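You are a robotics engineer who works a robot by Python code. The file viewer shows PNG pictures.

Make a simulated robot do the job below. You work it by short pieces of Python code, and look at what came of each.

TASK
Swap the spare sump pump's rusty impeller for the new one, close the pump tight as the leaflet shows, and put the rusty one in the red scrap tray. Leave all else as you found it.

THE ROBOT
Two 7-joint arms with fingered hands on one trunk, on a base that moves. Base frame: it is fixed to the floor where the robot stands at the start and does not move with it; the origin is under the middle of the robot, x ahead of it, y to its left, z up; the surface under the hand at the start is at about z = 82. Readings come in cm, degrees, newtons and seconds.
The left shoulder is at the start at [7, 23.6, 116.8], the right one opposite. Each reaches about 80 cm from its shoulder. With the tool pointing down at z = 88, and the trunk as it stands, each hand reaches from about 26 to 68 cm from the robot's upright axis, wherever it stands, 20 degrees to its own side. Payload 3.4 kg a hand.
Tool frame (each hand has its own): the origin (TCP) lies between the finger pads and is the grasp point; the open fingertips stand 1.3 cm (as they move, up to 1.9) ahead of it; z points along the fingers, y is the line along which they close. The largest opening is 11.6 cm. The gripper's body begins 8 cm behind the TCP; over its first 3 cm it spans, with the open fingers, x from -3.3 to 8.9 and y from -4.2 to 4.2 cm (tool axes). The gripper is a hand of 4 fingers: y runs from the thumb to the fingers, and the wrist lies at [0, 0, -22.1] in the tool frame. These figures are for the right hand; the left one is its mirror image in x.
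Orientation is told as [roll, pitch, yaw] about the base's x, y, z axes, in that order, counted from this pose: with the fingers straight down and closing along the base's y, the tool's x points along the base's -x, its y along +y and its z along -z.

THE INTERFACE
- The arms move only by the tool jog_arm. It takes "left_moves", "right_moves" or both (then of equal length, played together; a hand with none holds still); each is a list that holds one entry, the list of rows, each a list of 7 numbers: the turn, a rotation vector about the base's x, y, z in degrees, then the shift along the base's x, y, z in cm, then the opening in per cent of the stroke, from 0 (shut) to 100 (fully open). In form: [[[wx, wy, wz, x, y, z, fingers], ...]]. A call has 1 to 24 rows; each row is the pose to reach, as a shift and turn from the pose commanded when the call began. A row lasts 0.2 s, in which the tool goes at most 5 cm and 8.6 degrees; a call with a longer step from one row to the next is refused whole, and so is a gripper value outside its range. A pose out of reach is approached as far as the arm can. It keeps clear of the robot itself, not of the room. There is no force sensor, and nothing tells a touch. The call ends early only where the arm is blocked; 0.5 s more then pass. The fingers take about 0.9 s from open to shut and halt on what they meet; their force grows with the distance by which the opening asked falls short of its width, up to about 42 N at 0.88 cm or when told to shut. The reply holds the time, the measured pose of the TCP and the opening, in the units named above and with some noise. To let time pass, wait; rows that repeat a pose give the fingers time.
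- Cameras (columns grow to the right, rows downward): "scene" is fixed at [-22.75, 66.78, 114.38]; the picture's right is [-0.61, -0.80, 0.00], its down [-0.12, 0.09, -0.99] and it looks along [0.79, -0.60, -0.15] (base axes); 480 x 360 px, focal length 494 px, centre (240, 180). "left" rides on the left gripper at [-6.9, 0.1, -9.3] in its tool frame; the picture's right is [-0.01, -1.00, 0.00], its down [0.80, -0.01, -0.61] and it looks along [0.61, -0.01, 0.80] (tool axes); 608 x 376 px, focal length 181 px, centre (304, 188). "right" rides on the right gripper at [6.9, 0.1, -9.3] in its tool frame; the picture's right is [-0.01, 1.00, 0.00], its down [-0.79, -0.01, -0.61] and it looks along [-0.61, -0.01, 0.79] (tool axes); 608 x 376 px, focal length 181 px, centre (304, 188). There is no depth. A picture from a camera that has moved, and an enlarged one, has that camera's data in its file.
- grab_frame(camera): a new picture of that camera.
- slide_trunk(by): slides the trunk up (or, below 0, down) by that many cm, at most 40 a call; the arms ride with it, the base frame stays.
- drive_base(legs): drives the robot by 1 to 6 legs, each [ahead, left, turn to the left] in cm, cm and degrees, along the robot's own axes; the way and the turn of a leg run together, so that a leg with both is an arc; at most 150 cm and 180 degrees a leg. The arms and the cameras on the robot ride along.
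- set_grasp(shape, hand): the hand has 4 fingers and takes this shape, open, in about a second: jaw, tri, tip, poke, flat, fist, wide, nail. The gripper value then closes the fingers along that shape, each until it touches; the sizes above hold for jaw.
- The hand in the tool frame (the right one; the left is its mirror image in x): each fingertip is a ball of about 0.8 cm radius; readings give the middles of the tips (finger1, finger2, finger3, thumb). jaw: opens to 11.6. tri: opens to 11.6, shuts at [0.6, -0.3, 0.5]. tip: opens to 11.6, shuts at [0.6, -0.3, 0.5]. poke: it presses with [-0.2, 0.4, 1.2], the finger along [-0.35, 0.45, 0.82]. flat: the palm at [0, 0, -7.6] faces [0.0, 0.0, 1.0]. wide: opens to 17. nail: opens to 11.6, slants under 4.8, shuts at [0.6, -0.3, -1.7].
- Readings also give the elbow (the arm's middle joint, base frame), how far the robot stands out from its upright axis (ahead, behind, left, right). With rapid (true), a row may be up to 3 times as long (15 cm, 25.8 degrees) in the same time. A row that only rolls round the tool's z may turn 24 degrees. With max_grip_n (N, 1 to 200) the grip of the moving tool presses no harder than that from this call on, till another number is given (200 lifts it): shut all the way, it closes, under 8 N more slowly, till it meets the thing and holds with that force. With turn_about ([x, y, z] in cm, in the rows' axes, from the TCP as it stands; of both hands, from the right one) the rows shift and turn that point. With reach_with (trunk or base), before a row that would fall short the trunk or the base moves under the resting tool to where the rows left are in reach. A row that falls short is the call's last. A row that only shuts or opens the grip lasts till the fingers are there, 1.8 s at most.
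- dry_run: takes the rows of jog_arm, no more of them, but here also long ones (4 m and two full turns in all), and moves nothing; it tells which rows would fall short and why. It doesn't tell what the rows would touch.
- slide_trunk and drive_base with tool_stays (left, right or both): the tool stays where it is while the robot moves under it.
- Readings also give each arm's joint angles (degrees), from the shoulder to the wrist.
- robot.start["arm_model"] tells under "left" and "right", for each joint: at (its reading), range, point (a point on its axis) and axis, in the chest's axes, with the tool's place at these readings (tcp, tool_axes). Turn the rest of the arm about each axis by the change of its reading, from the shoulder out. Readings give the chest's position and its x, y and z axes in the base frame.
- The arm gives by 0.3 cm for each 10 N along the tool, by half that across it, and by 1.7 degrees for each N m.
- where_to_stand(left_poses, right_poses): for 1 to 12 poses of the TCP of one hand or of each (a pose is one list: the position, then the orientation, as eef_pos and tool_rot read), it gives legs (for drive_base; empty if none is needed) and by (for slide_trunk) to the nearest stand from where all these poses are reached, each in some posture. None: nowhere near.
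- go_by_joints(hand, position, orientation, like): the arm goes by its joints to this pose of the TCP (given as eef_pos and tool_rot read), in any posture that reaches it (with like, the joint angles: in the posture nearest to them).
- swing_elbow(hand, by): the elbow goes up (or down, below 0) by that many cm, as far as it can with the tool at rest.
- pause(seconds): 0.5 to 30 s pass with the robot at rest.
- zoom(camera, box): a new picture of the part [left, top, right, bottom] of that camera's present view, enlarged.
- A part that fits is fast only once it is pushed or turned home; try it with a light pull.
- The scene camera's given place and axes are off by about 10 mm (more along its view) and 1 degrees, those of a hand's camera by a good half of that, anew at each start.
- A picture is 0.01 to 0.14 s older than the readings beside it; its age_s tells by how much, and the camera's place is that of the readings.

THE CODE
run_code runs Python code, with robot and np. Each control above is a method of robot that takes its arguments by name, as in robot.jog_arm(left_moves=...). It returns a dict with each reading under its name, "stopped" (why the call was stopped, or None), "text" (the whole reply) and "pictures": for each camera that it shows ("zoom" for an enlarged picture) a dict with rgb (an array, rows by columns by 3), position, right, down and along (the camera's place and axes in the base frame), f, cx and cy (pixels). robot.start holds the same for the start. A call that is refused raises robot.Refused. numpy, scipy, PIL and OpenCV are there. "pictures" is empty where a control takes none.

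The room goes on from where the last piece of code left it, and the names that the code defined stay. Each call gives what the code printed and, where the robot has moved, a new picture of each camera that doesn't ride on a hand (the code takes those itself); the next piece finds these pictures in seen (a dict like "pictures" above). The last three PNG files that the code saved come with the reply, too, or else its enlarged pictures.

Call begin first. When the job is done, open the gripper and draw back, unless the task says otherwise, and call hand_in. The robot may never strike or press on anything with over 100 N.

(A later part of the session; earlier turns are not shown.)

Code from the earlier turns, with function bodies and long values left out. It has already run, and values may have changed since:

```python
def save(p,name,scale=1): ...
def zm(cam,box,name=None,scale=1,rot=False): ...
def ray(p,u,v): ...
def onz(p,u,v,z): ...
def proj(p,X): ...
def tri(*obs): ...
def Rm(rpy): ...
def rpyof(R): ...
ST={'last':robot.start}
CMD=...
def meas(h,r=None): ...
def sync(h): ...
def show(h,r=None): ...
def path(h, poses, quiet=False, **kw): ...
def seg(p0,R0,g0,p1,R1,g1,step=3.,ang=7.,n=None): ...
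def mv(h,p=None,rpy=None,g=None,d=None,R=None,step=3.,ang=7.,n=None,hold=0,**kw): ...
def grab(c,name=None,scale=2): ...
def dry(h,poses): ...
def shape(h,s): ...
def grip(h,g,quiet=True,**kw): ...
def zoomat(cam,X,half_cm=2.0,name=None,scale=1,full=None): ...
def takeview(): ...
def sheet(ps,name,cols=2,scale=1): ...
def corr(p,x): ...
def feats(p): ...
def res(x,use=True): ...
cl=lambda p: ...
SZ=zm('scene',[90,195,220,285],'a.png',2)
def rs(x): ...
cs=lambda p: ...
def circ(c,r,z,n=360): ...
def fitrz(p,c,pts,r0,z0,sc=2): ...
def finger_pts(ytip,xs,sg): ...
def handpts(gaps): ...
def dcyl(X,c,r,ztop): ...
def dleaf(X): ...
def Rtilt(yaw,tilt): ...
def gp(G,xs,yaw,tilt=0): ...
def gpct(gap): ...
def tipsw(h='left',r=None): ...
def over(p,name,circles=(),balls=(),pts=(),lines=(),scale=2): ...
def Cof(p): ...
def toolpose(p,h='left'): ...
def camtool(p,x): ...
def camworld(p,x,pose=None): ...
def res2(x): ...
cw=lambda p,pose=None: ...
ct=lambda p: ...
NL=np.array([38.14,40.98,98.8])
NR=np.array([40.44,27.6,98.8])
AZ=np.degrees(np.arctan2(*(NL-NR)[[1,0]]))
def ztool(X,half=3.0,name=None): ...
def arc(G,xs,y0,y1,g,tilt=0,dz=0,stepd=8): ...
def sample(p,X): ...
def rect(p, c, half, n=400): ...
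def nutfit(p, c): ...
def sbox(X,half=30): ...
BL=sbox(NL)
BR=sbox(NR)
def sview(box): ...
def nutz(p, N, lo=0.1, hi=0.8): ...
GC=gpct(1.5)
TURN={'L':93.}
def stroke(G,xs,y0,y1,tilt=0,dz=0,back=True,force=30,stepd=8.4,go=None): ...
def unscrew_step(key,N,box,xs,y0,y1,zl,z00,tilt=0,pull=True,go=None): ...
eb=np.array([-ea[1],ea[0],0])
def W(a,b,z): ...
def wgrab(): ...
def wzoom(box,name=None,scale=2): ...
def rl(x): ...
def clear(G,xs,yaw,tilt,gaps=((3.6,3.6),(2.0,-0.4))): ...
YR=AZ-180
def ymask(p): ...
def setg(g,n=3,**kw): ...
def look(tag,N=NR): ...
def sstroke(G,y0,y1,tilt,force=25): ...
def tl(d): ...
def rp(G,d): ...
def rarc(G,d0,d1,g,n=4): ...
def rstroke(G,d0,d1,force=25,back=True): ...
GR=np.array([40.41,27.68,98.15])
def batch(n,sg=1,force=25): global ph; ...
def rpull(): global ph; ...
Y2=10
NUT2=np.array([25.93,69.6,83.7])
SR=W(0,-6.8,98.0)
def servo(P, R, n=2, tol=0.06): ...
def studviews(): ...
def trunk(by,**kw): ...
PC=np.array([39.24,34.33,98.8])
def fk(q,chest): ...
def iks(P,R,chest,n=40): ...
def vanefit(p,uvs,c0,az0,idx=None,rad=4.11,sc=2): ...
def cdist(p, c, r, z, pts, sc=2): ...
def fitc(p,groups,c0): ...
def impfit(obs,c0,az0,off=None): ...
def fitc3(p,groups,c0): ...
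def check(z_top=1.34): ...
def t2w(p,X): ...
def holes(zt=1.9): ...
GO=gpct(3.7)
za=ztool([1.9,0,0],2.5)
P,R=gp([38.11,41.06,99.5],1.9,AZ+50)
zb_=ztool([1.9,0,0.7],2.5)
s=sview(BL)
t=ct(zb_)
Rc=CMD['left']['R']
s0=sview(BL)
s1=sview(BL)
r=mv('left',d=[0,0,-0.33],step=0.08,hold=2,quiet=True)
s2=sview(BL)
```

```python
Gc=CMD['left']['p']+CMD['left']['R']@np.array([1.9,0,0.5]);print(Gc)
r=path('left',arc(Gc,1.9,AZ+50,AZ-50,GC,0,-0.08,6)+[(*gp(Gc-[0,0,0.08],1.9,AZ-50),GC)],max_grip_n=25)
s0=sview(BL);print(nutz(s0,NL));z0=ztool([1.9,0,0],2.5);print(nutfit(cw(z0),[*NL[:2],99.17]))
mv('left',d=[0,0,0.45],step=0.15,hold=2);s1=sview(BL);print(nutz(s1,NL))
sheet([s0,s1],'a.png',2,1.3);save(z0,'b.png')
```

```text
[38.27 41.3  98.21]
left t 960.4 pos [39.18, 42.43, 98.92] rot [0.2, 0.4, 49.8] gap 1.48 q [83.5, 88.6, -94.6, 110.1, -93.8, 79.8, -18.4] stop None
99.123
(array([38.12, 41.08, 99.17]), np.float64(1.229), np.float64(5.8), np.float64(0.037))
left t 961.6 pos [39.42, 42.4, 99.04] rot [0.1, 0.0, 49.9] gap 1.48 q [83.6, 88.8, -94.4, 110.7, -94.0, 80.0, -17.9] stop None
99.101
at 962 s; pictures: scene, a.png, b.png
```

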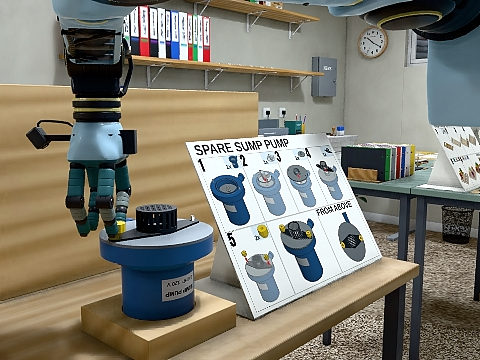

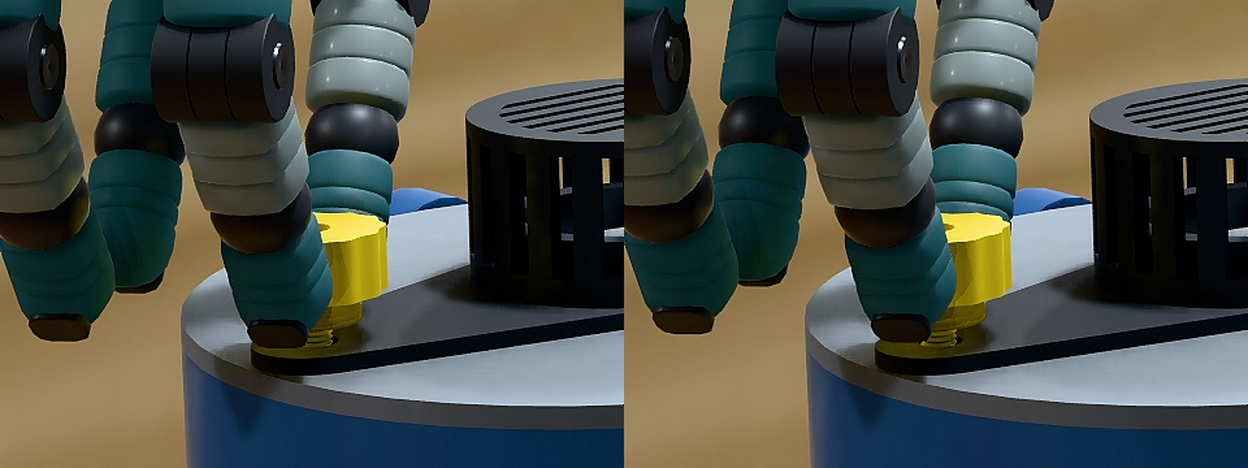

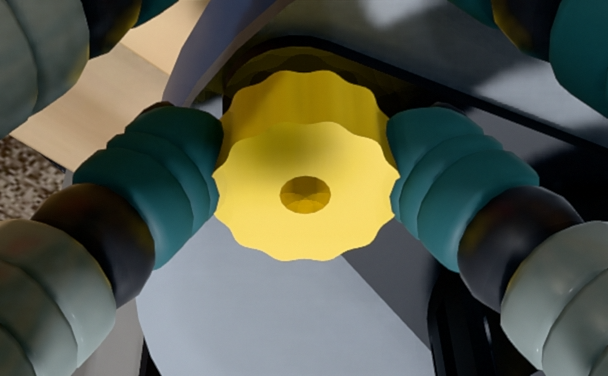

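```python
GLc=np.array([38.22,41.2,0])
zl=99.11
P,R=gp(GLc+[0,0,zl-0.62],1.9,AZ-50);mv('left',P,R=R,quiet=True)
setg(GO,4)
def tback(): return path('left',arc(GLc+[0,0,zl-0.62],1.9,AZ-50,AZ+50,GO,0,0,8.4),quiet=True)
tback()
def tstroke(force=25):
    global zl
    G=GLc+[0,0,zl-0.62];a=gp(G,1.9,AZ+50);b=gp(G-[0,0,0.03],1.9,AZ-50)
    r=path('left',[(*a,GC)]*3+arc(G,1.9,AZ+50,AZ-50,GC,0,-0.03,8.4)+[(*b,GC)],quiet=True,max_grip_n=force)
    if r['stopped']: raise RuntimeError('stopped')
    yaw=r['left_tool_rot'][2]
    path('left',[(*b,GO)]*4,quiet=True)
    s=sview(BL);zl=nutz(s,NL);z=ztool([1.9,0,0],2.5);print(r['t'],yaw,r['left_fingertips'][1:3],zl,nutfit(cw(z),[*NL[:2],zl+0.06]))
    tback();return s
for i in range(8): s=tstroke()
save(s,'a.png')
```

```text
971.8 49.5 [[1.9, 1.76, 0.44], [1.87, -1.82, 0.45]] 99.118 (array([38.21, 41.11, 99.18]), np.float64(1.227), np.float64(0.2), np.float64(0.037))
981.1 49.7 [[1.93, 1.79, 0.52], [1.83, -1.74, 0.55]] 99.095 (array([38.19, 41.13, 99.16]), np.float64(1.221), np.float64(0.1), np.float64(0.036))
990.5 49.8 [[1.88, 1.87, 0.48], [1.9, -1.69, 0.52]] 99.074 (array([38.18, 41.08, 99.13]), np.float64(1.217), np.float64(5.2), np.float64(0.036))
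999.5 49.7 [[1.9, 1.78, 0.48], [1.82, -1.66, 0.47]] 99.046 (array([38.23, 41.17, 99.11]), np.float64(1.224), np.float64(4.7), np.float64(0.036))
1008.9 49.6 [[1.95, 1.74, 0.53], [1.91, -1.78, 0.5]] 99.013 (array([38.05, 41.02, 99.07]), np.float64(1.229), np.float64(4.7), np.float64(0.036))
1017.9 50.1 [[1.94, 1.84, 0.57], [1.83, -1.73, 0.43]] 98.99 (array([38.12, 41.05, 99.05]), np.float64(1.225), np.float64(3.3), np.float64(0.036))
1026.6 49.5 [[1.93, 1.67, 0.37], [1.96, -1.8, 0.43]] 98.972 (array([38.17, 41.02, 99.03]), np.float64(1.221), np.float64(29.2), np.float64(0.036))
1036.3 49.8 [[1.87, 1.66, 0.35], [1.91, -1.6, 0.43]] 98.94 (array([38.19, 41.04, 99.  ]), np.float64(1.221), np.float64(27.5), np.float64(0.037))
at 1041 s; pictures: scene, a.png
```

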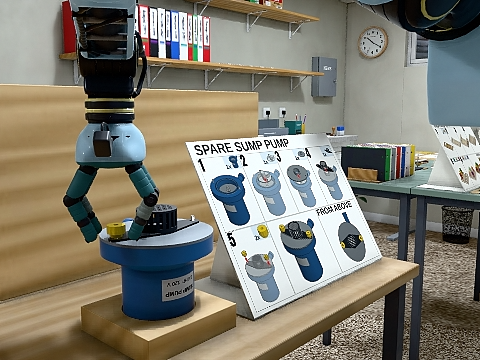

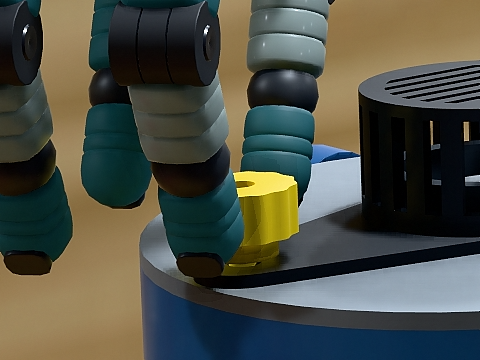

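```python
for i in range(6): s=tstroke()
save(sview(BL),'a.png',2)
```

```text
1045.1 50.0 [[1.9, 1.66, 0.38], [1.91, -1.67, 0.41]] 98.914 (array([38.18, 41.06, 98.97]), np.float64(1.226), np.float64(21.3), np.float64(0.038))
1054.3 49.8 [[1.96, 1.66, 0.36], [1.94, -1.77, 0.4]] 98.893 (array([38.13, 41.03, 98.95]), np.float64(1.222), np.float64(9.8), np.float64(0.037))
1063.7 49.9 [[1.84, 1.8, 0.46], [1.91, -1.79, 0.6]] 98.87 (array([38.24, 41.16, 98.93]), np.float64(1.224), np.float64(7.8), np.float64(0.037))
1072.4 49.5 [[1.91, 1.74, 0.37], [1.93, -1.88, 0.45]] 98.84 (array([38.22, 41.14, 98.9 ]), np.float64(1.218), np.float64(1.7), np.float64(0.037))
1081.6 49.7 [[1.94, 1.78, 0.49], [1.88, -1.68, 0.45]] 98.812 (array([38.1 , 41.  , 98.87]), np.float64(1.23), np.float64(2.4), np.float64(0.036))
1090.6 49.6 [[1.86, 1.72, 0.42], [1.88, -1.79, 0.39]] 98.789 (array([38.16, 41.17, 98.85]), np.float64(1.225), np.float64(29.5), np.float64(0.036))
at 1095 s; pictures: scene, a.png
```

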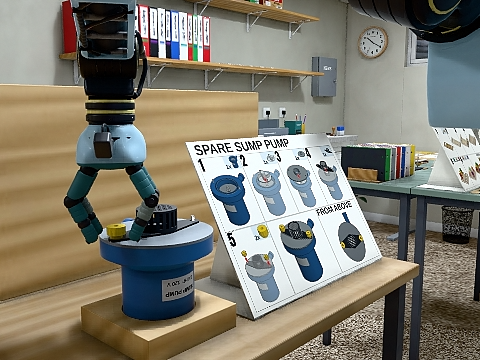

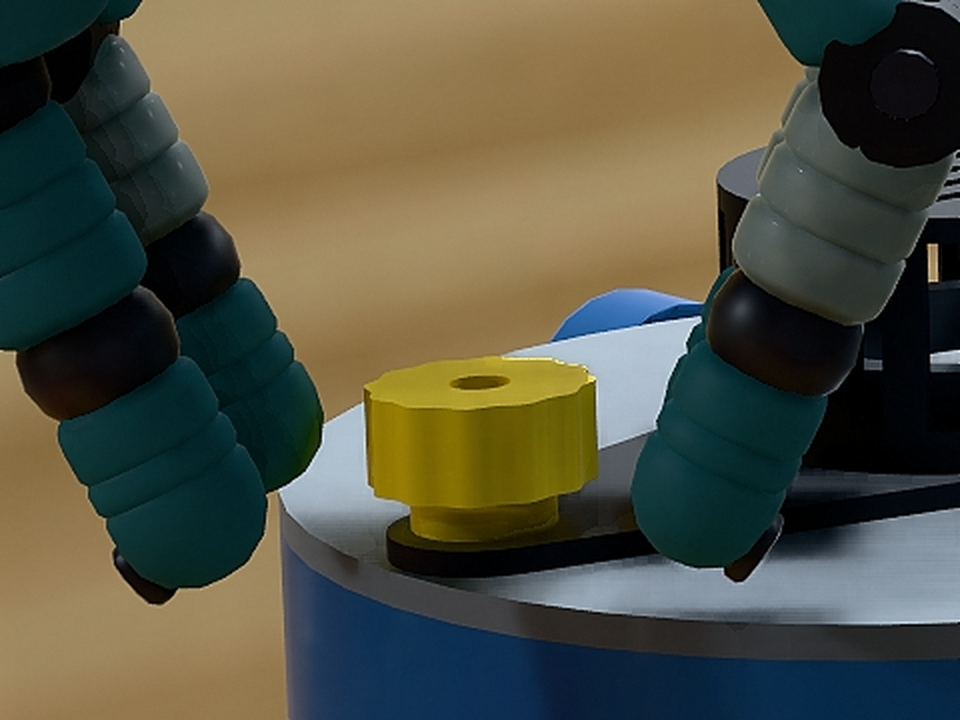

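```python
def phase(N,zt):
    z=ztool([1.9,0,0],2.5);nf=nutfit(cw(z),[*N[:2],zt]);return nf,z
def fine_left(force=30,stall=2):
    G=GLc+[0,0,98.15]
    mv('left',gp(G,1.9,AZ+50)[0],R=gp(G,1.9,AZ+50)[1],quiet=True)
    setg(GC,5,max_grip_n=force);nf,z=phase(NL,98.82);p0=nf[2];tot=0;bad=0;d=50
    print('start',nf)
    while d>-49:
        r=path('left',arc(G,1.9,AZ+d,AZ+d-12.5,GC,0,0,4.2),quiet=True);d-=12.5
        nf,z=phase(NL,98.82);dd=(p0-nf[2]+8)%30-8;p0=nf[2];tot+=dd
        print(d,round(r['left_tool_rot'][2]-AZ,1),'turned',round(dd,1),round(tot),nf[2],nf[3],r['left_fingertips'][1:3])
        bad=bad+1 if dd<3 else 0
        if bad>=stall: break
    setg(GO,5);save(z,'a.png');return d,bad
d,bad=fine_left()
print(nutz(sview(BL),NL))
```

```text
start (array([38.05, 41.02, 98.82]), np.float64(1.215), np.float64(29.4), np.float64(0.038))
37.5 37.5 turned 7.2 7 22.2 0.036 [[1.82, 1.73, 0.45], [1.86, -1.83, 0.36]]
25.0 25.2 turned 6.5 14 15.7 0.037 [[1.92, 1.77, 0.49], [1.95, -1.77, 0.53]]
12.5 12.6 turned 11.7 25 4.0 0.039 [[1.92, 1.77, 0.49], [1.92, -1.78, 0.49]]
0.0 0.0 turned 11.7 37 22.3 0.037 [[1.9, 1.67, 0.46], [1.92, -1.66, 0.52]]
-12.5 -12.5 turned 11.8 49 10.5 0.038 [[1.92, 1.78, 0.58], [1.92, -1.66, 0.52]]
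-25.0 -25.0 turned 11.8 61 28.7 0.035 [[1.89, 1.67, 0.46], [1.92, -1.66, 0.52]]
-37.5 -37.7 turned 11.9 73 16.8 0.037 [[1.89, 1.67, 0.46], [1.92, -1.66, 0.52]]
-50.0 -50.0 turned 11.6 84 5.2 0.037 [[1.89, 1.67, 0.46], [1.92, -1.66, 0.52]]
98.777
at 1110 s; pictures: scene, a.png
```

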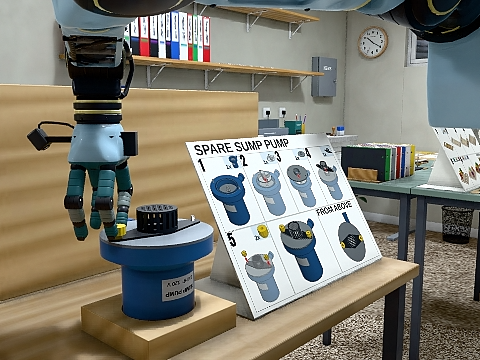

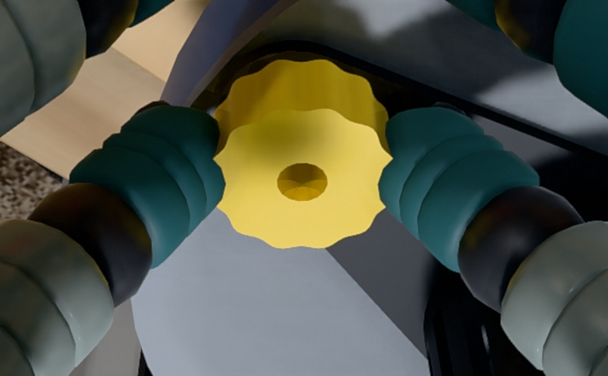

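```python
def lback(d): path('left',arc(GLc+[0,0,98.15],1.9,AZ+d,AZ+50,GO,0,0,8.4),quiet=True)
lback(d);d,bad=fine_left()
print(nutz(sview(BL),NL))
```

```text
start (array([37.83, 41.03, 98.82]), np.float64(1.385), np.float64(14.6), np.float64(0.019))
37.5 37.9 turned 14.1 14 0.5 0.038 [[1.95, 1.58, 0.42], [1.91, -1.83, 0.47]]
25.0 25.0 turned 11.7 26 18.8 0.038 [[1.95, 1.58, 0.42], [1.91, -1.83, 0.47]]
12.5 12.5 turned 10.6 36 8.2 0.038 [[1.95, 1.58, 0.42], [1.91, -1.83, 0.47]]
0.0 0.4 turned 9.7 46 28.5 0.038 [[1.95, 1.58, 0.42], [1.91, -1.83, 0.47]]
-12.5 -12.1 turned 10.7 57 17.8 0.038 [[1.95, 1.58, 0.42], [1.91, -1.83, 0.47]]
-25.0 -24.5 turned 10.1 67 7.7 0.038 [[1.91, 1.71, 0.43], [1.91, -1.83, 0.47]]
-37.5 -36.9 turned 10.6 78 27.1 0.038 [[1.91, 1.71, 0.43], [1.91, -1.83, 0.47]]
-50.0 -49.9 turned 0.6 78 26.5 0.036 [[1.91, 1.71, 0.43], [1.89, -1.66, 0.42]]
98.775
at 1127 s; pictures: scene, a.png
```

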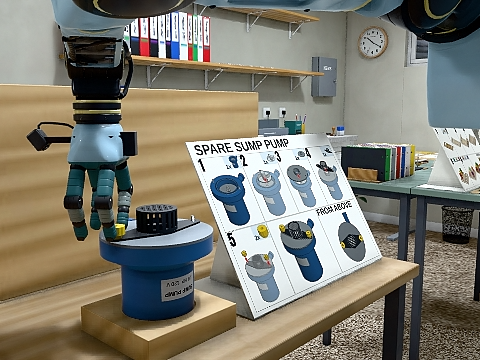

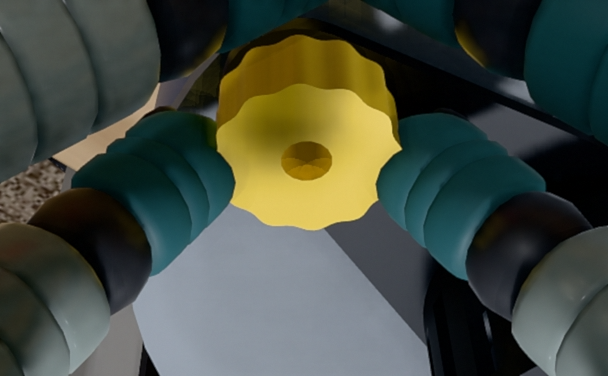

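```python
robot.pause(seconds=0.6)
mv('left',d=[0,0,3],step=0.8,quiet=True);mv('left',W(0,1,107),[0,0,AZ],hold=1)
sn3=sview([90,190,220,285]);save(sn3,'a.png',2)
zz=zoomat('left',W(0,0,97),10);over(cw(zz),'b.png',[(PC,8.03,97.0)],pts=[NL,SR])
```

```text
left t 1131.3 pos [38.93, 35.03, 107.15] rot [-0.1, -0.1, 99.9] gap 3.71 q [36.3, 78.5, -28.1, 120.7, -93.9, 102.2, 46.3] stop None
at 1131 s; pictures: scene, a.png, b.png
```

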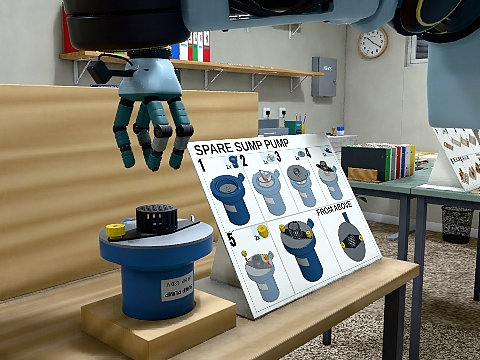

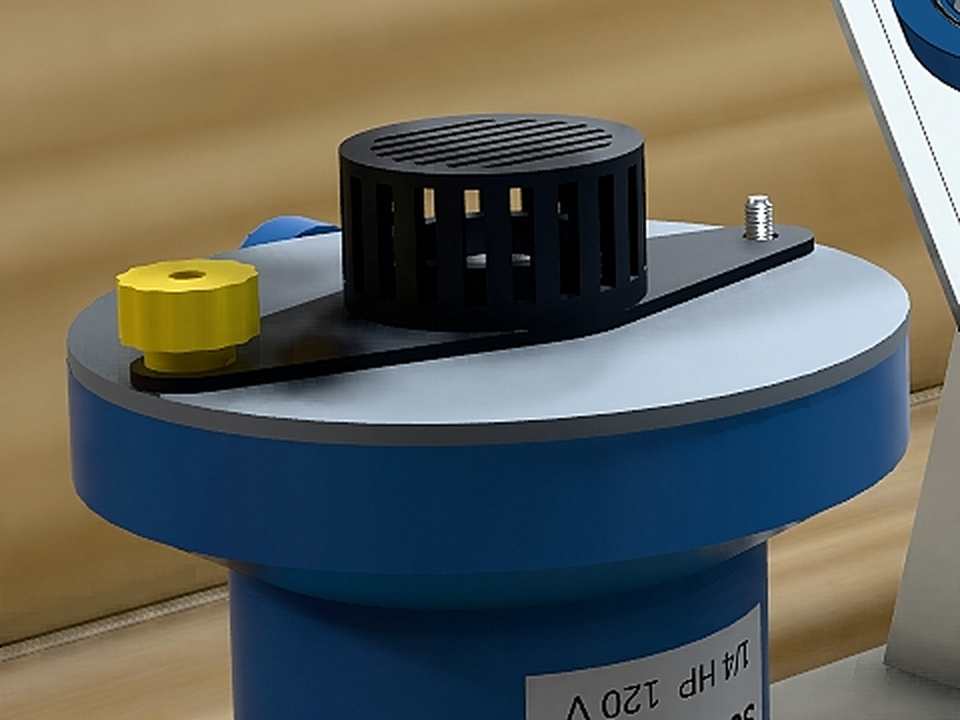

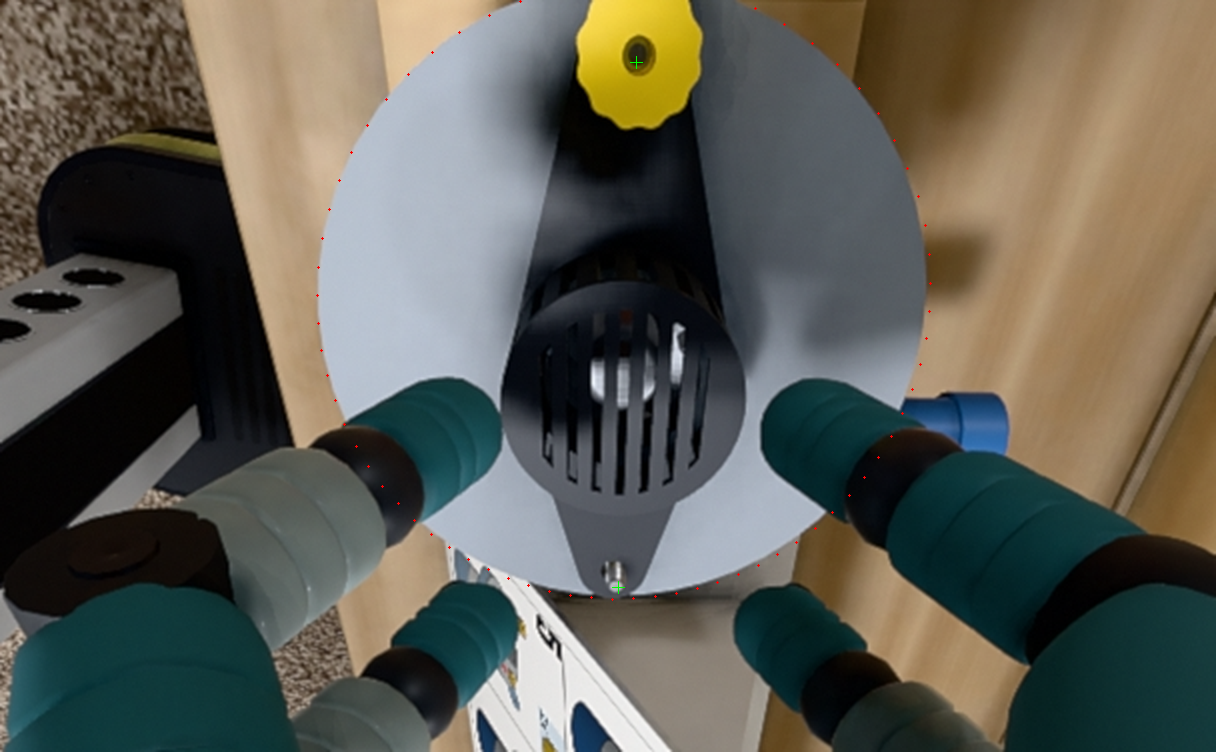

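```python
SZ2=robot.zoom(camera='scene',box=[90,195,220,285])['pictures']['zoom']
print(nutz(cs(SZ),NL,-0.5,0.5),nutz(cs(SZ2),NL,-0.5,0.5))
a=np.asarray(SZ['rgb'])[100:200,40:160];b=np.asarray(SZ2['rgb'])[100:200,40:160]
a2=np.asarray(SZ['rgb'])[40:140,300:420];b2=np.asarray(SZ2['rgb'])[40:140,300:420]
sheet([a,b,a2,b2],'a.png',2,5)
```

```text
98.731 98.731
at 1131 s; pictures: a.png
```

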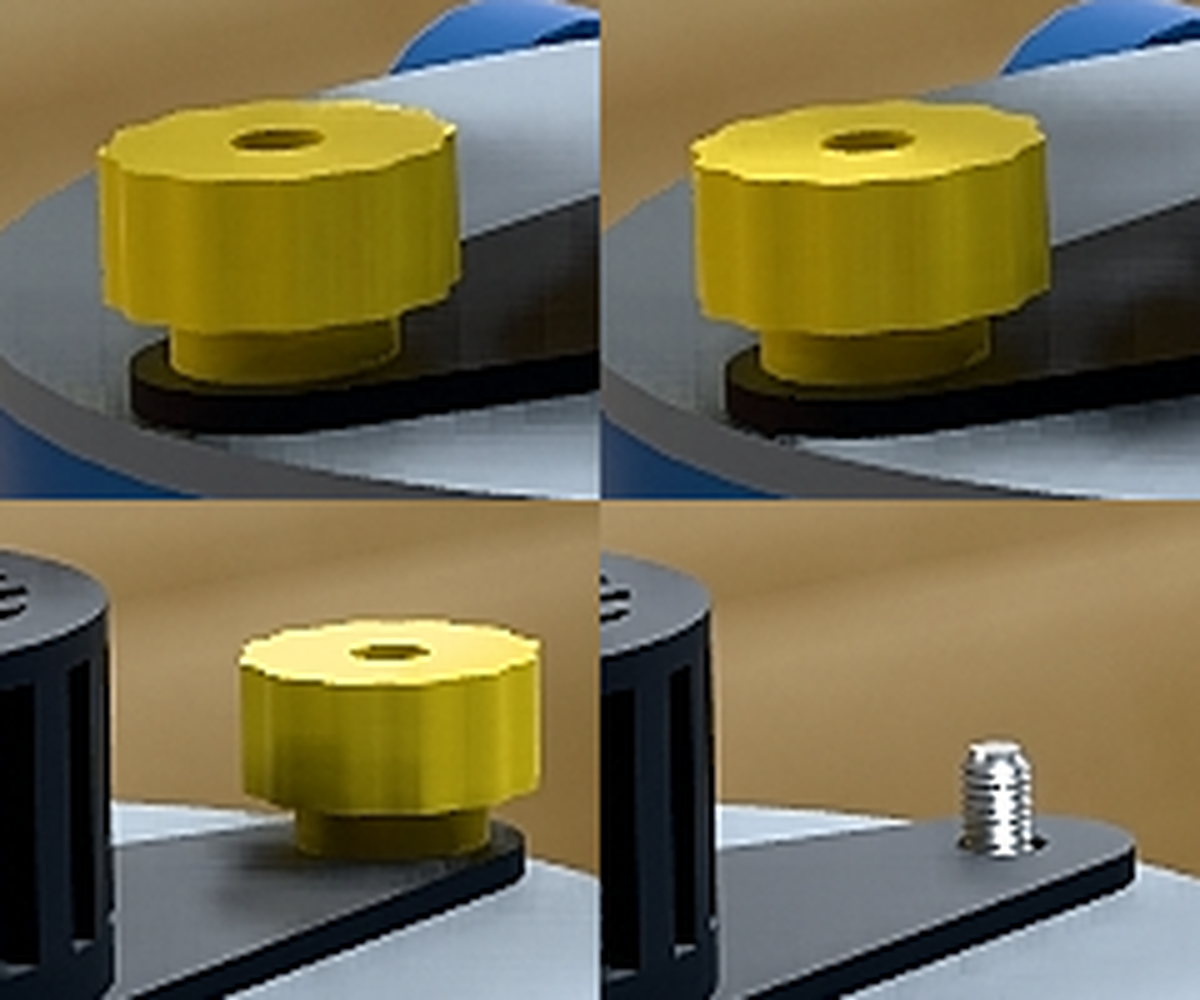

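```python
TL=-46
mv('left',W(-3,12,109),[0,-10,50],quiet=True)
P,R=gp(NUT2+[0,0,20],1.9,Y2,TL);mv('left',P,R=R,g=gpct(3.6));print(ST['last']['left_elbow'])
P,R=gp(NUT2+[0,0,2],1.9,Y2,TL);print(dry('left',[(P,R),(P-[0,0,2.7],R)])['text'])
```

```text
left t 1136.0 pos [26.71, 69.55, 105.68] rot [-0.4, -46.0, 10.4] gap 3.71 q [89.2, 134.3, -100.3, 94.3, -57.6, 41.9, -137.1] stop None
[-10.13, 45.28, 126.59]
every row is in reach
left fingertips at the last pose, as now bent (base frame): [[27.8, 72.5, 85.9], [25.3, 71.9, 83.1], [26.2, 66.7, 83.1], [28.8, 67.2, 85.9]]
at 1136 s; pictures: scene
```

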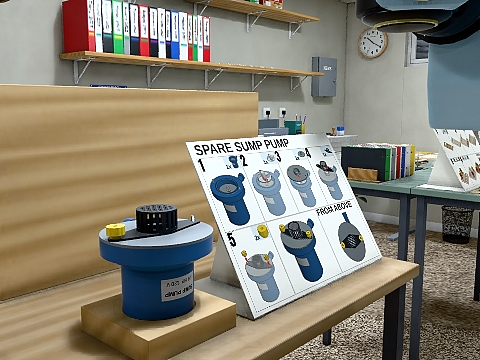

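```python
trunk(-8)
P,R=gp(NUT2+[0,0,2],1.9,Y2,TL);mv('left',P,R=R,step=2,hold=1);print(ST['last']['left_elbow'])
z=ztool([3.3,0,2],2.8);nf=nutfit(cw(z),[25.93,69.6,83.62]);print(nf)
P,R=gp(nf[0]+[0,0,0.3],1.9,Y2,TL);servo(P,R)
mv('left',d=[0,0,-0.88],step=0.3,hold=2,quiet=True)
z0=ztool([1.9,0,0],2.6);nf=nutfit(cw(z0),[25.93,69.6,83.62]);Pm,Rm_=toolpose(z0);print(nf,Pm+Rm_@[1.9,0,0.5])
save(z0,'a.png')
```

```text
left t 1137.5 pos [26.7, 69.52, 97.62] rot [-0.3, -46.0, 10.5] gap 3.71 q [90.1, 134.2, -100.6, 94.0, -58.6, 42.2, -136.7] stop None
[26.88 69.77 97.41] [0.15, 0.15, 119.17] [39.83, -10.17, 132.11]
left t 1139.8 pos [26.7, 69.54, 87.48] rot [-0.3, -46.0, 10.5] gap 3.71 q [102.2, 130.7, -120.4, 86.0, -55.4, 34.1, -148.9] stop None
[-8.28, 45.85, 114.63]
(array([25.92, 69.54, 83.62]), np.float64(1.241), np.float64(28.0), np.float64(0.037))
at [26.92 69.73 85.69] err [0.05 0.02 0.06] [ -0.22 -45.97  10.39]
(array([26.  , 69.55, 83.62]), np.float64(1.231), np.float64(28.2), np.float64(0.035)) [26.   69.5  83.09]
at 1143 s; pictures: scene, a.png
```

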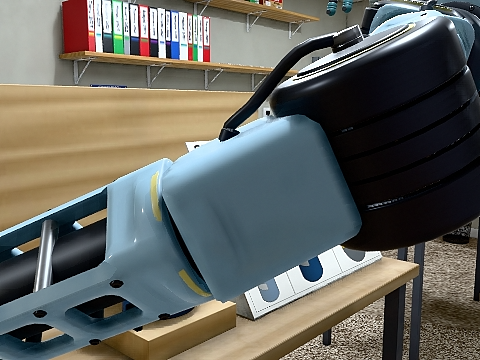

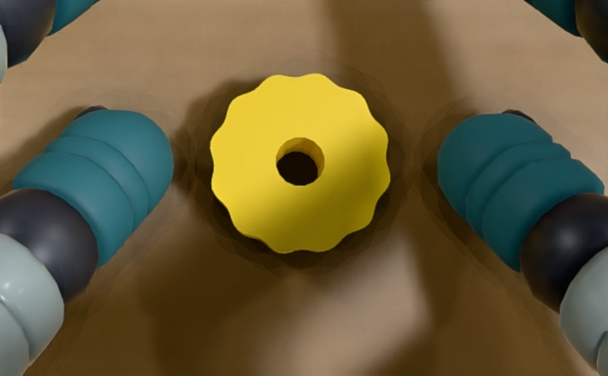

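```python
r=setg(GC,6,max_grip_n=25);robot.pause(seconds=0.8);r=setg(GC,1);print(r['left_fingertips'])
za=ztool([1.9,0,0],2.6)
mv('left',d=[0,0,2],step=0.5,quiet=True);mv('left',d=[0,0,12],step=2.5,quiet=True);trunk(8)
P,R=gp(W(-5,20,107),1.9,-15,TL);mv('left',P,R=R);print(ST['last']['left_elbow'])
P,R=gp(NR+eb*6+[0,0,9],1.9,YR+22,TL);mv('left',P,R=R);print(ST['last']['left_elbow'])
print(dry('left',[gp(GR+[0,0,3],1.9,YR+22,TL),rp(GR,25),rp(GR,10),rp(GR,-4),rp(GR,25)])['text'])
```

```text
[[-1.89, 1.46, 0.38], [1.89, 1.87, 0.48], [1.87, -1.72, 0.57], [-1.94, -1.57, 0.39]]
left t 1151.7 pos [26.91, 69.78, 106.77] rot [-0.1, -45.8, 10.0] gap 1.59 q [89.0, 133.8, -98.5, 93.6, -57.9, 43.8, -136.4] stop None
[ 27.    69.85 106.65] [0.12, 0.18, 127.18] [39.9, -10.26, 140.06]
left t 1153.6 pos [31.68, 52.82, 108.64] rot [0.1, -46.1, -15.3] gap 1.61 q [87.1, 137.8, -94.4, 118.3, -57.7, 47.9, -139.5] stop None
[-11.37, 44.06, 127.51]
left t 1155.9 pos [39.81, 32.54, 109.5] rot [-0.2, -46.0, -58.0] gap 1.61 q [88.4, 108.4, -92.1, 122.2, -54.5, 56.4, -146.7] stop None
[1.31, 50.51, 126.78]
every row is in reach
left fingertips at the last pose, as now bent (base frame): [[43.1, 26.1, 100.8], [41.7, 28.5, 98.2], [38.9, 26.6, 98.2], [40.5, 24.4, 100.8]]
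at 1156 s; pictures: scene, 1233_zoom.png
```

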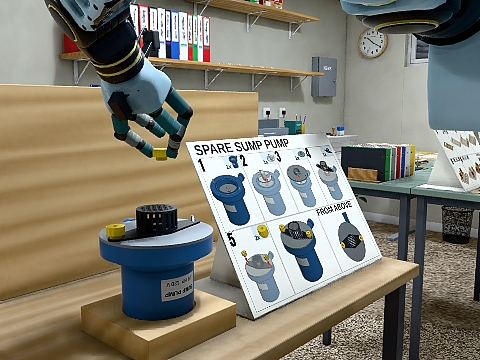

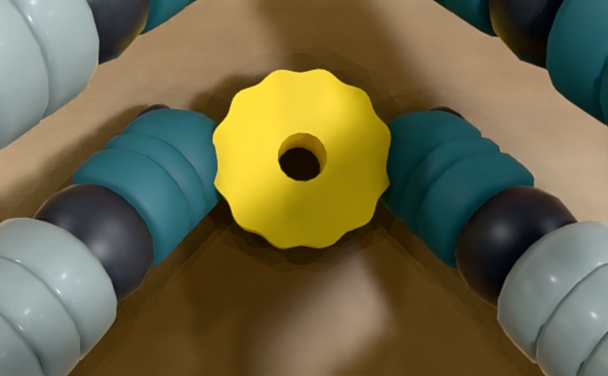

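```python
SRx=np.array([40.35,27.68,98.0])
P,R=gp(SRx+eb*0.8+[0,0,4.5],1.9,YR+21,TL);mv('left',P,R=R,step=1.5,quiet=True)
P,R=gp(SRx+[0,0,1.7],1.9,YR+21,TL);servo(P,R);show('left');print(ST['last']['left_elbow'])
zb_=ztool([1.9,0,0.3],1.7);save(zb_,'a.png',2);s=sview(BR);save(s,'b.png',2);print(nutz(s,NR,-0.6,0))
```

```text
at [ 40.94  26.81 101.52] err [ 0.1  -0.05  0.1 ] [ -0.55 -46.07 -58.74]
left t 1160.0 pos [40.98, 26.77, 101.46] rot [-0.5, -46.1, -58.8] gap 1.62 q [79.8, 98.2, -100.2, 124.1, -61.9, 37.8, -145.4] stop None
[5.69, 50.88, 126.87]
100.371
at 1160 s; pictures: scene, a.png, b.png
```

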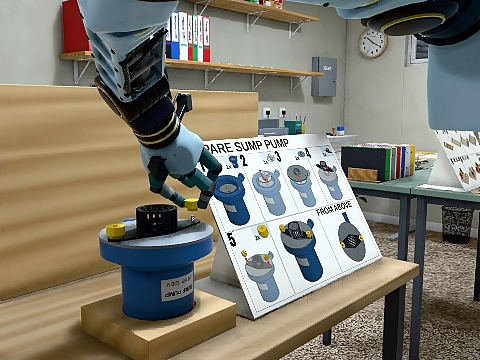

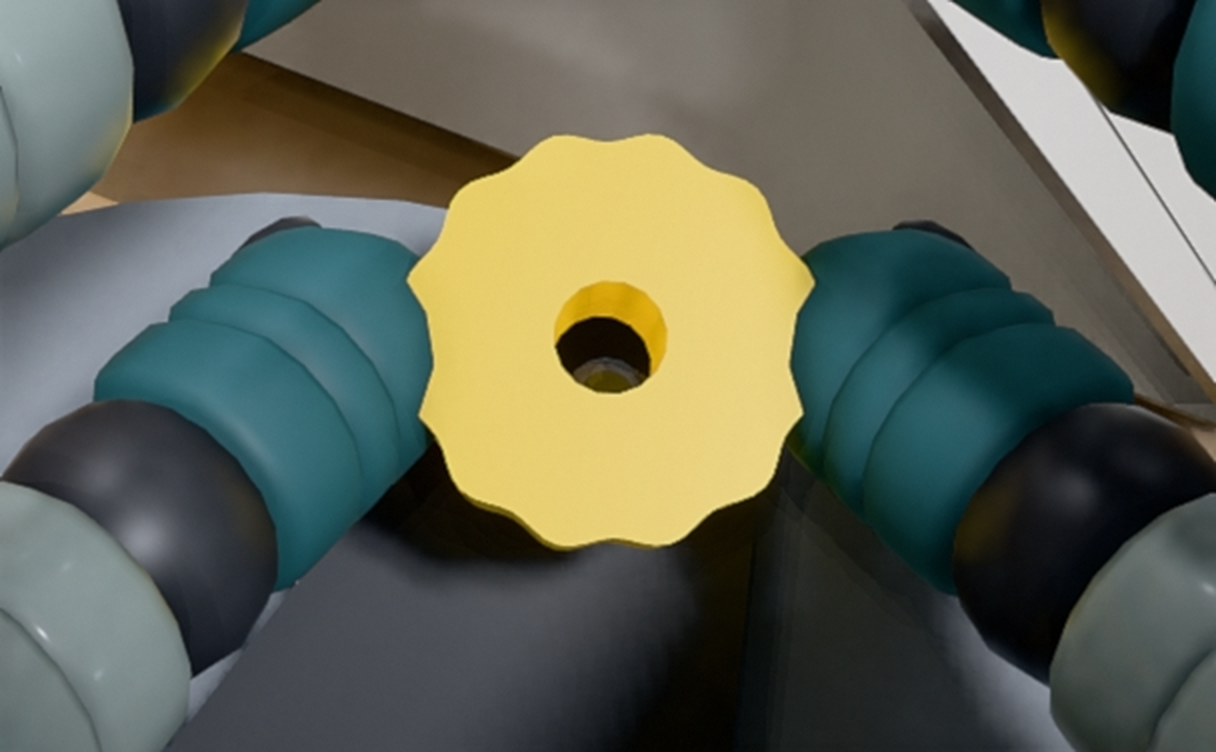

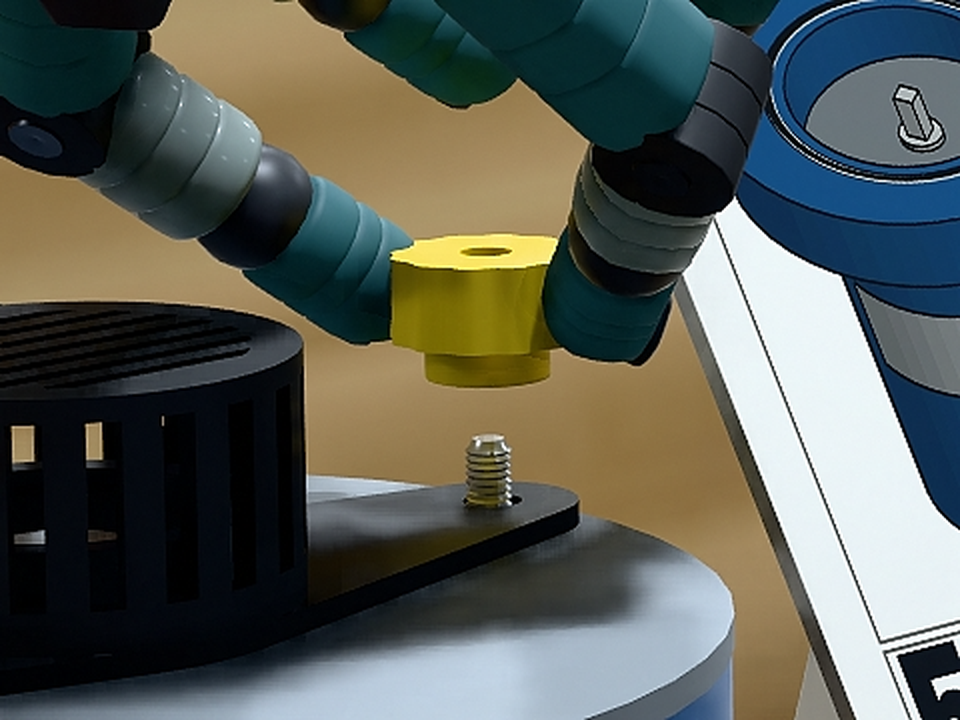

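```python
c=cw(zb_);top=onz(c,611/2,337/2,100.4);bot=onz(c,603.5/2,365/2,98.8);st=onz(c,605/2,400/2,98.0);print(top,bot,st)
d=st-bot;d[2]=-0.65;mv('left',d=d,step=0.3,hold=2)
zb_=ztool([1.9,0,0.3],1.7);save(zb_,'a.png',2);s=sview(BR);save(s,'b.png',2);print(nutz(s,NR,-0.6,0))
```

```text
[ 40.47  27.59 100.4 ] [40.45 27.58 98.8 ] [40.33 27.7  98.  ]
left t 1161.4 pos [40.93, 26.77, 100.67] rot [-0.5, -46.1, -58.8] gap 1.62 q [79.1, 98.0, -100.9, 123.7, -61.6, 36.7, -146.6] stop None
99.665
at 1161 s; pictures: scene, a.png, b.png
```

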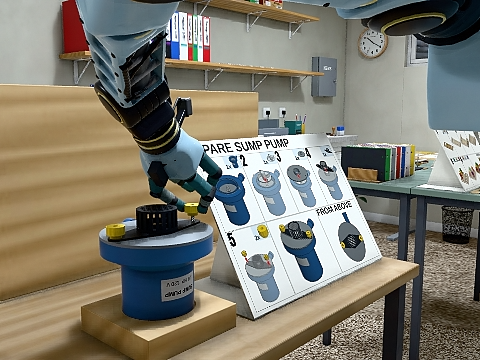

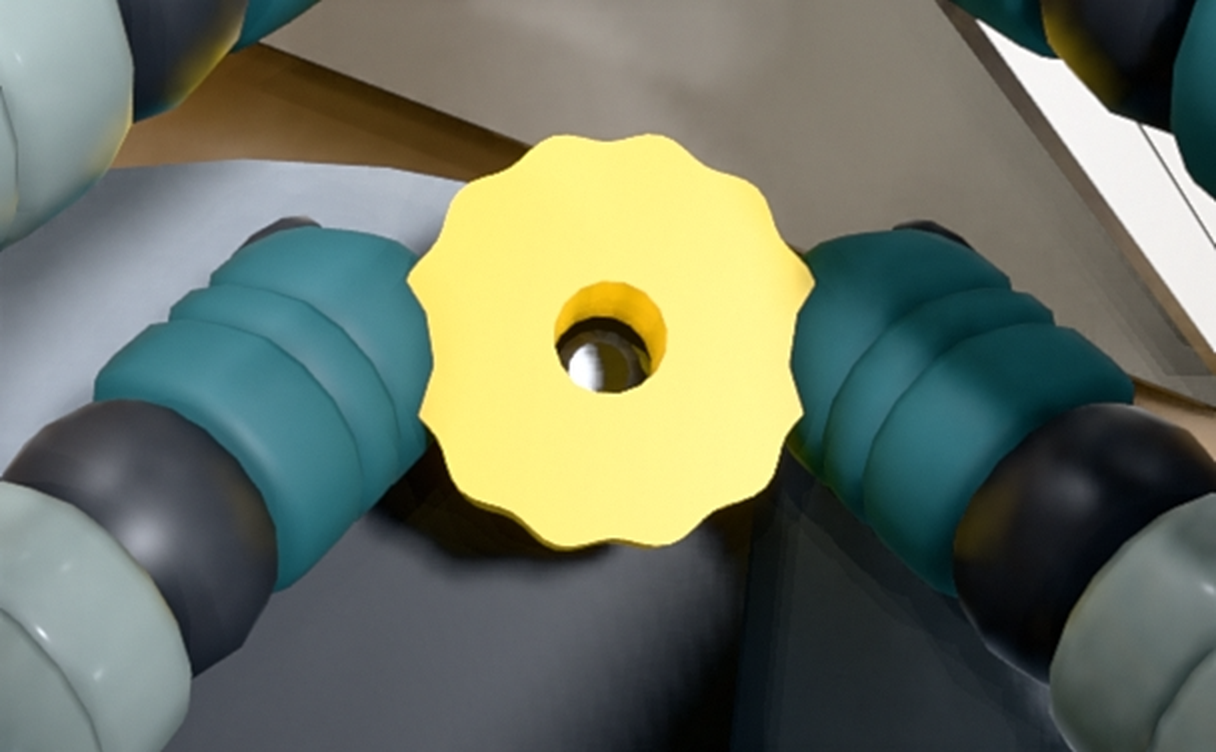

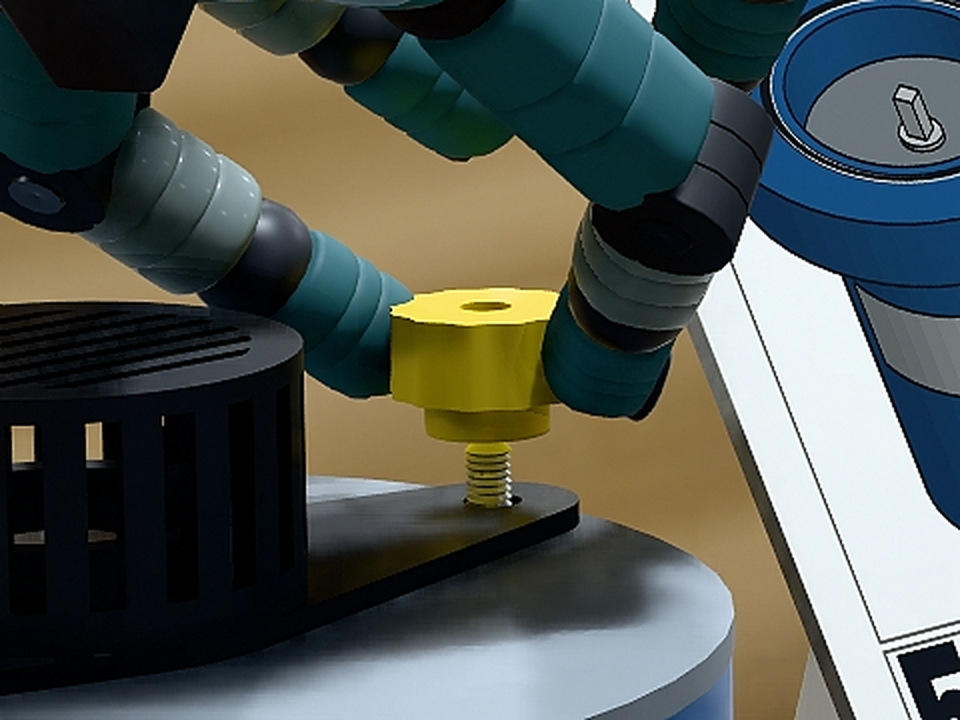

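```python
mv('left',d=[-0.02,0.02,-0.3],step=0.08,hold=2,quiet=True);print(nutz(sview(BR),NR,-0.6,0))
mv('left',d=[0,0,-0.32],step=0.08,hold=2,quiet=True);s0=sview(BR);print(nutz(s0,NR,-0.6,0))
Gc=CMD['left']['p']+CMD['left']['R']@np.array([1.9,0,0.5]);print(Gc)
z0=ztool([1.9,0,0],2.6);print(nutfit(cw(z0),[*NR[:2],99.2]))
r=path('left',arc(Gc,1.9,YR+21,YR-1,GC,TL,-0.05,4)+[(*gp(Gc-[0,0,0.05],1.9,YR-1,TL),GC)],max_grip_n=25)
s1=sview(BR);print(nutz(s1,NR,-0.7,-0.3));z1=ztool([1.9,0,0],2.6);print(nutfit(cw(z1),[*NR[:2],99.2]))
mv('left',d=[0,0,0.4],step=0.15,hold=2);s2=sview(BR);print(nutz(s2,NR,-0.7,-0.3))
sheet([s0,s1,s2],'a.png',2,1.3);sheet([z0,z1],'b.png')
```

```text
99.373
99.142
[40.43 27.83 98.33]
(array([40.31, 27.67, 99.2 ]), np.float64(1.227), np.float64(17.6), np.float64(0.035))
left t 1165.7 pos [40.42, 26.73, 100.23] rot [-0.1, -46.1, -81.0] gap 1.62 q [79.6, 88.8, -99.8, 110.4, -48.8, 54.3, -171.8] stop None
99.144
(array([40.29, 27.74, 99.2 ]), np.float64(1.235), np.float64(25.5), np.float64(0.038))
left t 1166.7 pos [40.53, 26.78, 100.29] rot [-0.2, -46.0, -80.9] gap 1.62 q [79.7, 88.8, -99.5, 110.6, -49.0, 54.5, -171.3] stop None
99.117
at 1167 s; pictures: scene, a.png, b.png
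```

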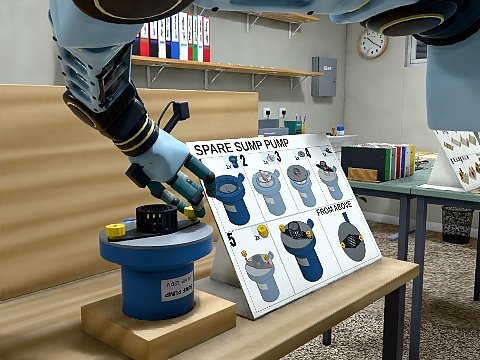

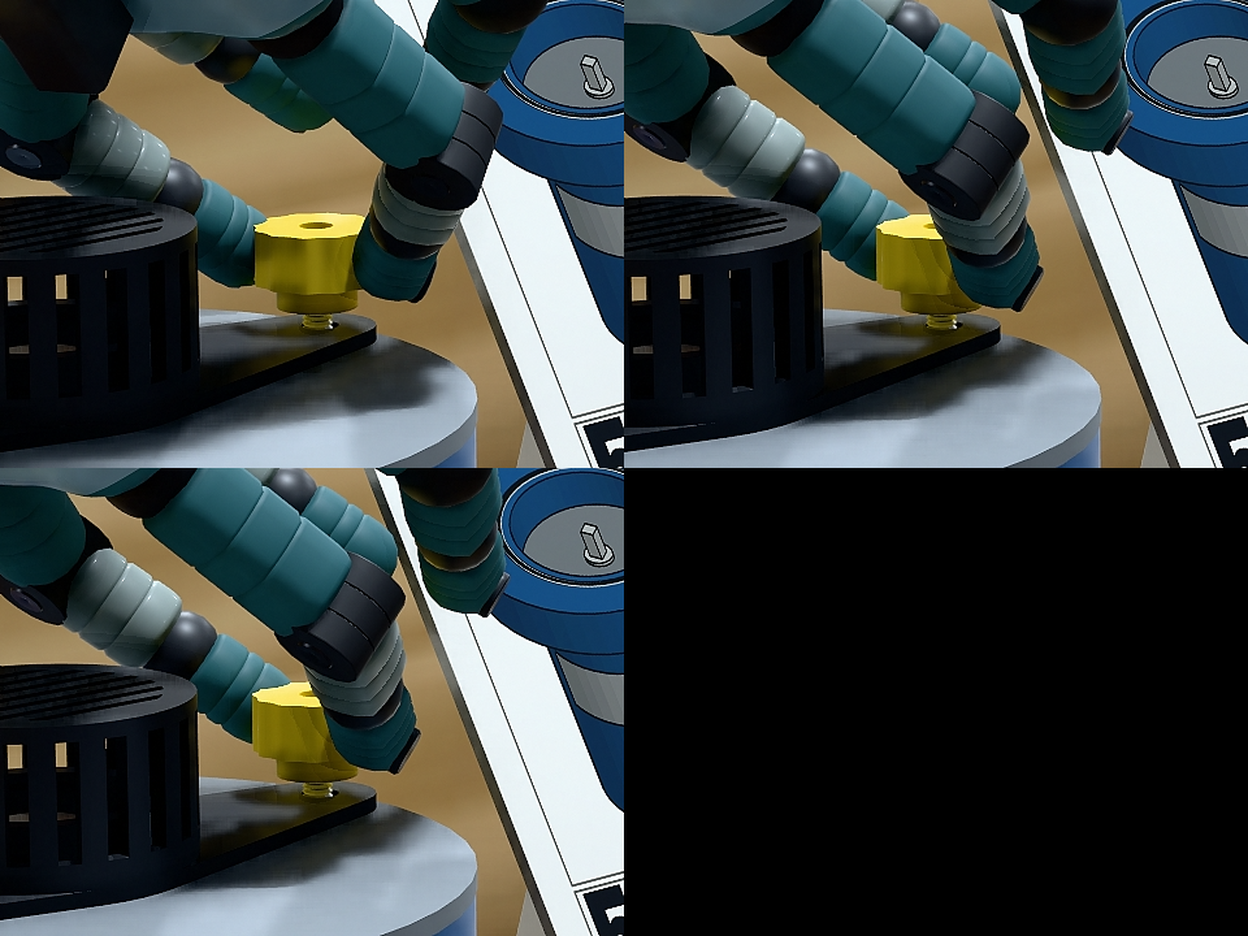

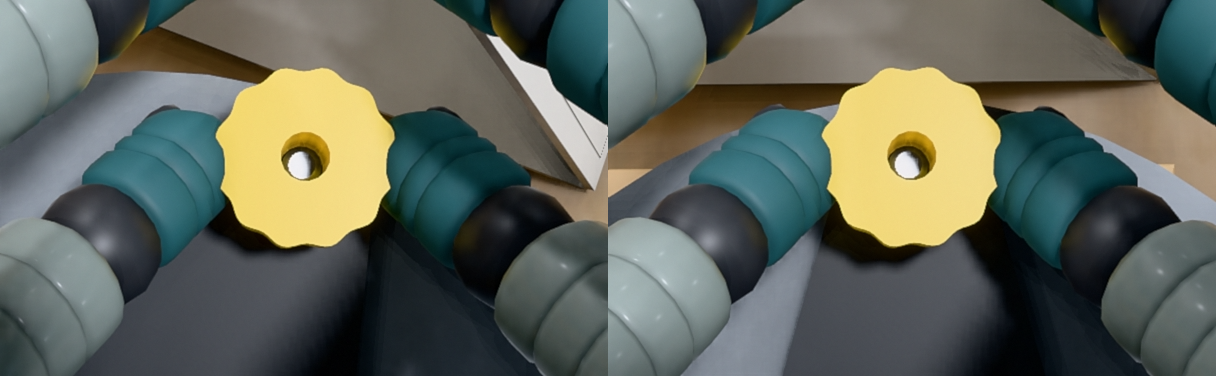

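```python
GO=gpct(3.4)
mv('left',d=[0,0,-0.2],quiet=True);setg(GO,5);robot.pause(seconds=0.5)
GR=np.array([40.40,27.76,98.1]);TURN['R']=1380.
P,R=rp(GR+[0,0,TURN['R']/3600],10);mv('left',P,R=R,quiet=True)
r=robot.swing_elbow(hand='left',by=-8);ST['last']=r;show('left');print(r['left_elbow'])
path('left',rarc(GR+[0,0,TURN['R']/3600],10,25,GO,3))
z=ztool([1.9,0,0],2.6);nf=nutfit(cw(z),NR+[0,0,0.38]);ph=nf[2];Pm,Rm_=toolpose(z);print(nf,Pm+Rm_@[1.9,0,0.5])
z=batch(6,-1)
sr=sview(BR);print(nutz(sr,NR,-0.6,0));save(sr,'a.png',1);save(z,'b.png')
```

```text
left t 1172.8 pos [40.59, 26.65, 100.38] rot [-0.1, -46.5, -70.3] gap 3.41 q [104.4, 94.5, -124.7, 117.1, -55.0, 46.3, -160.5] stop None
[7.44, 51.01, 125.34]
left t 1174.0 pos [40.88, 26.76, 100.07] rot [-0.3, -42.0, -55.2] gap 3.39 q [102.6, 99.1, -121.3, 126.6, -76.2, 40.3, -130.8] stop None
(array([40.29, 27.68, 99.18]), np.float64(1.349), np.float64(26.2), np.float64(0.071)) [40.26 27.69 98.52]
1180.8 30.7 1349 [40.22 27.69 99.18] -128.0 [4.14, 49.77, 119.46]
1186.2 30.1 1319 [40.28 27.64 99.17] -127.9 [3.95, 50.2, 119.86]
1191.1 29.8 1289 [40.22 27.71 99.17] -128.0 [3.98, 50.06, 119.69]
1196.0 30.0 1259 [40.22 27.72 99.16] -127.5 [4.28, 50.5, 119.75]
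1200.9 27.6 1232 [40.22 27.69 99.15] -128.1 [4.16, 50.17, 119.77]
1205.9 29.7 1202 [40.23 27.7  99.14] -128.3 [3.82, 49.86, 119.28]
99.095
at 1206 s; pictures: scene, a.png, b.png
```

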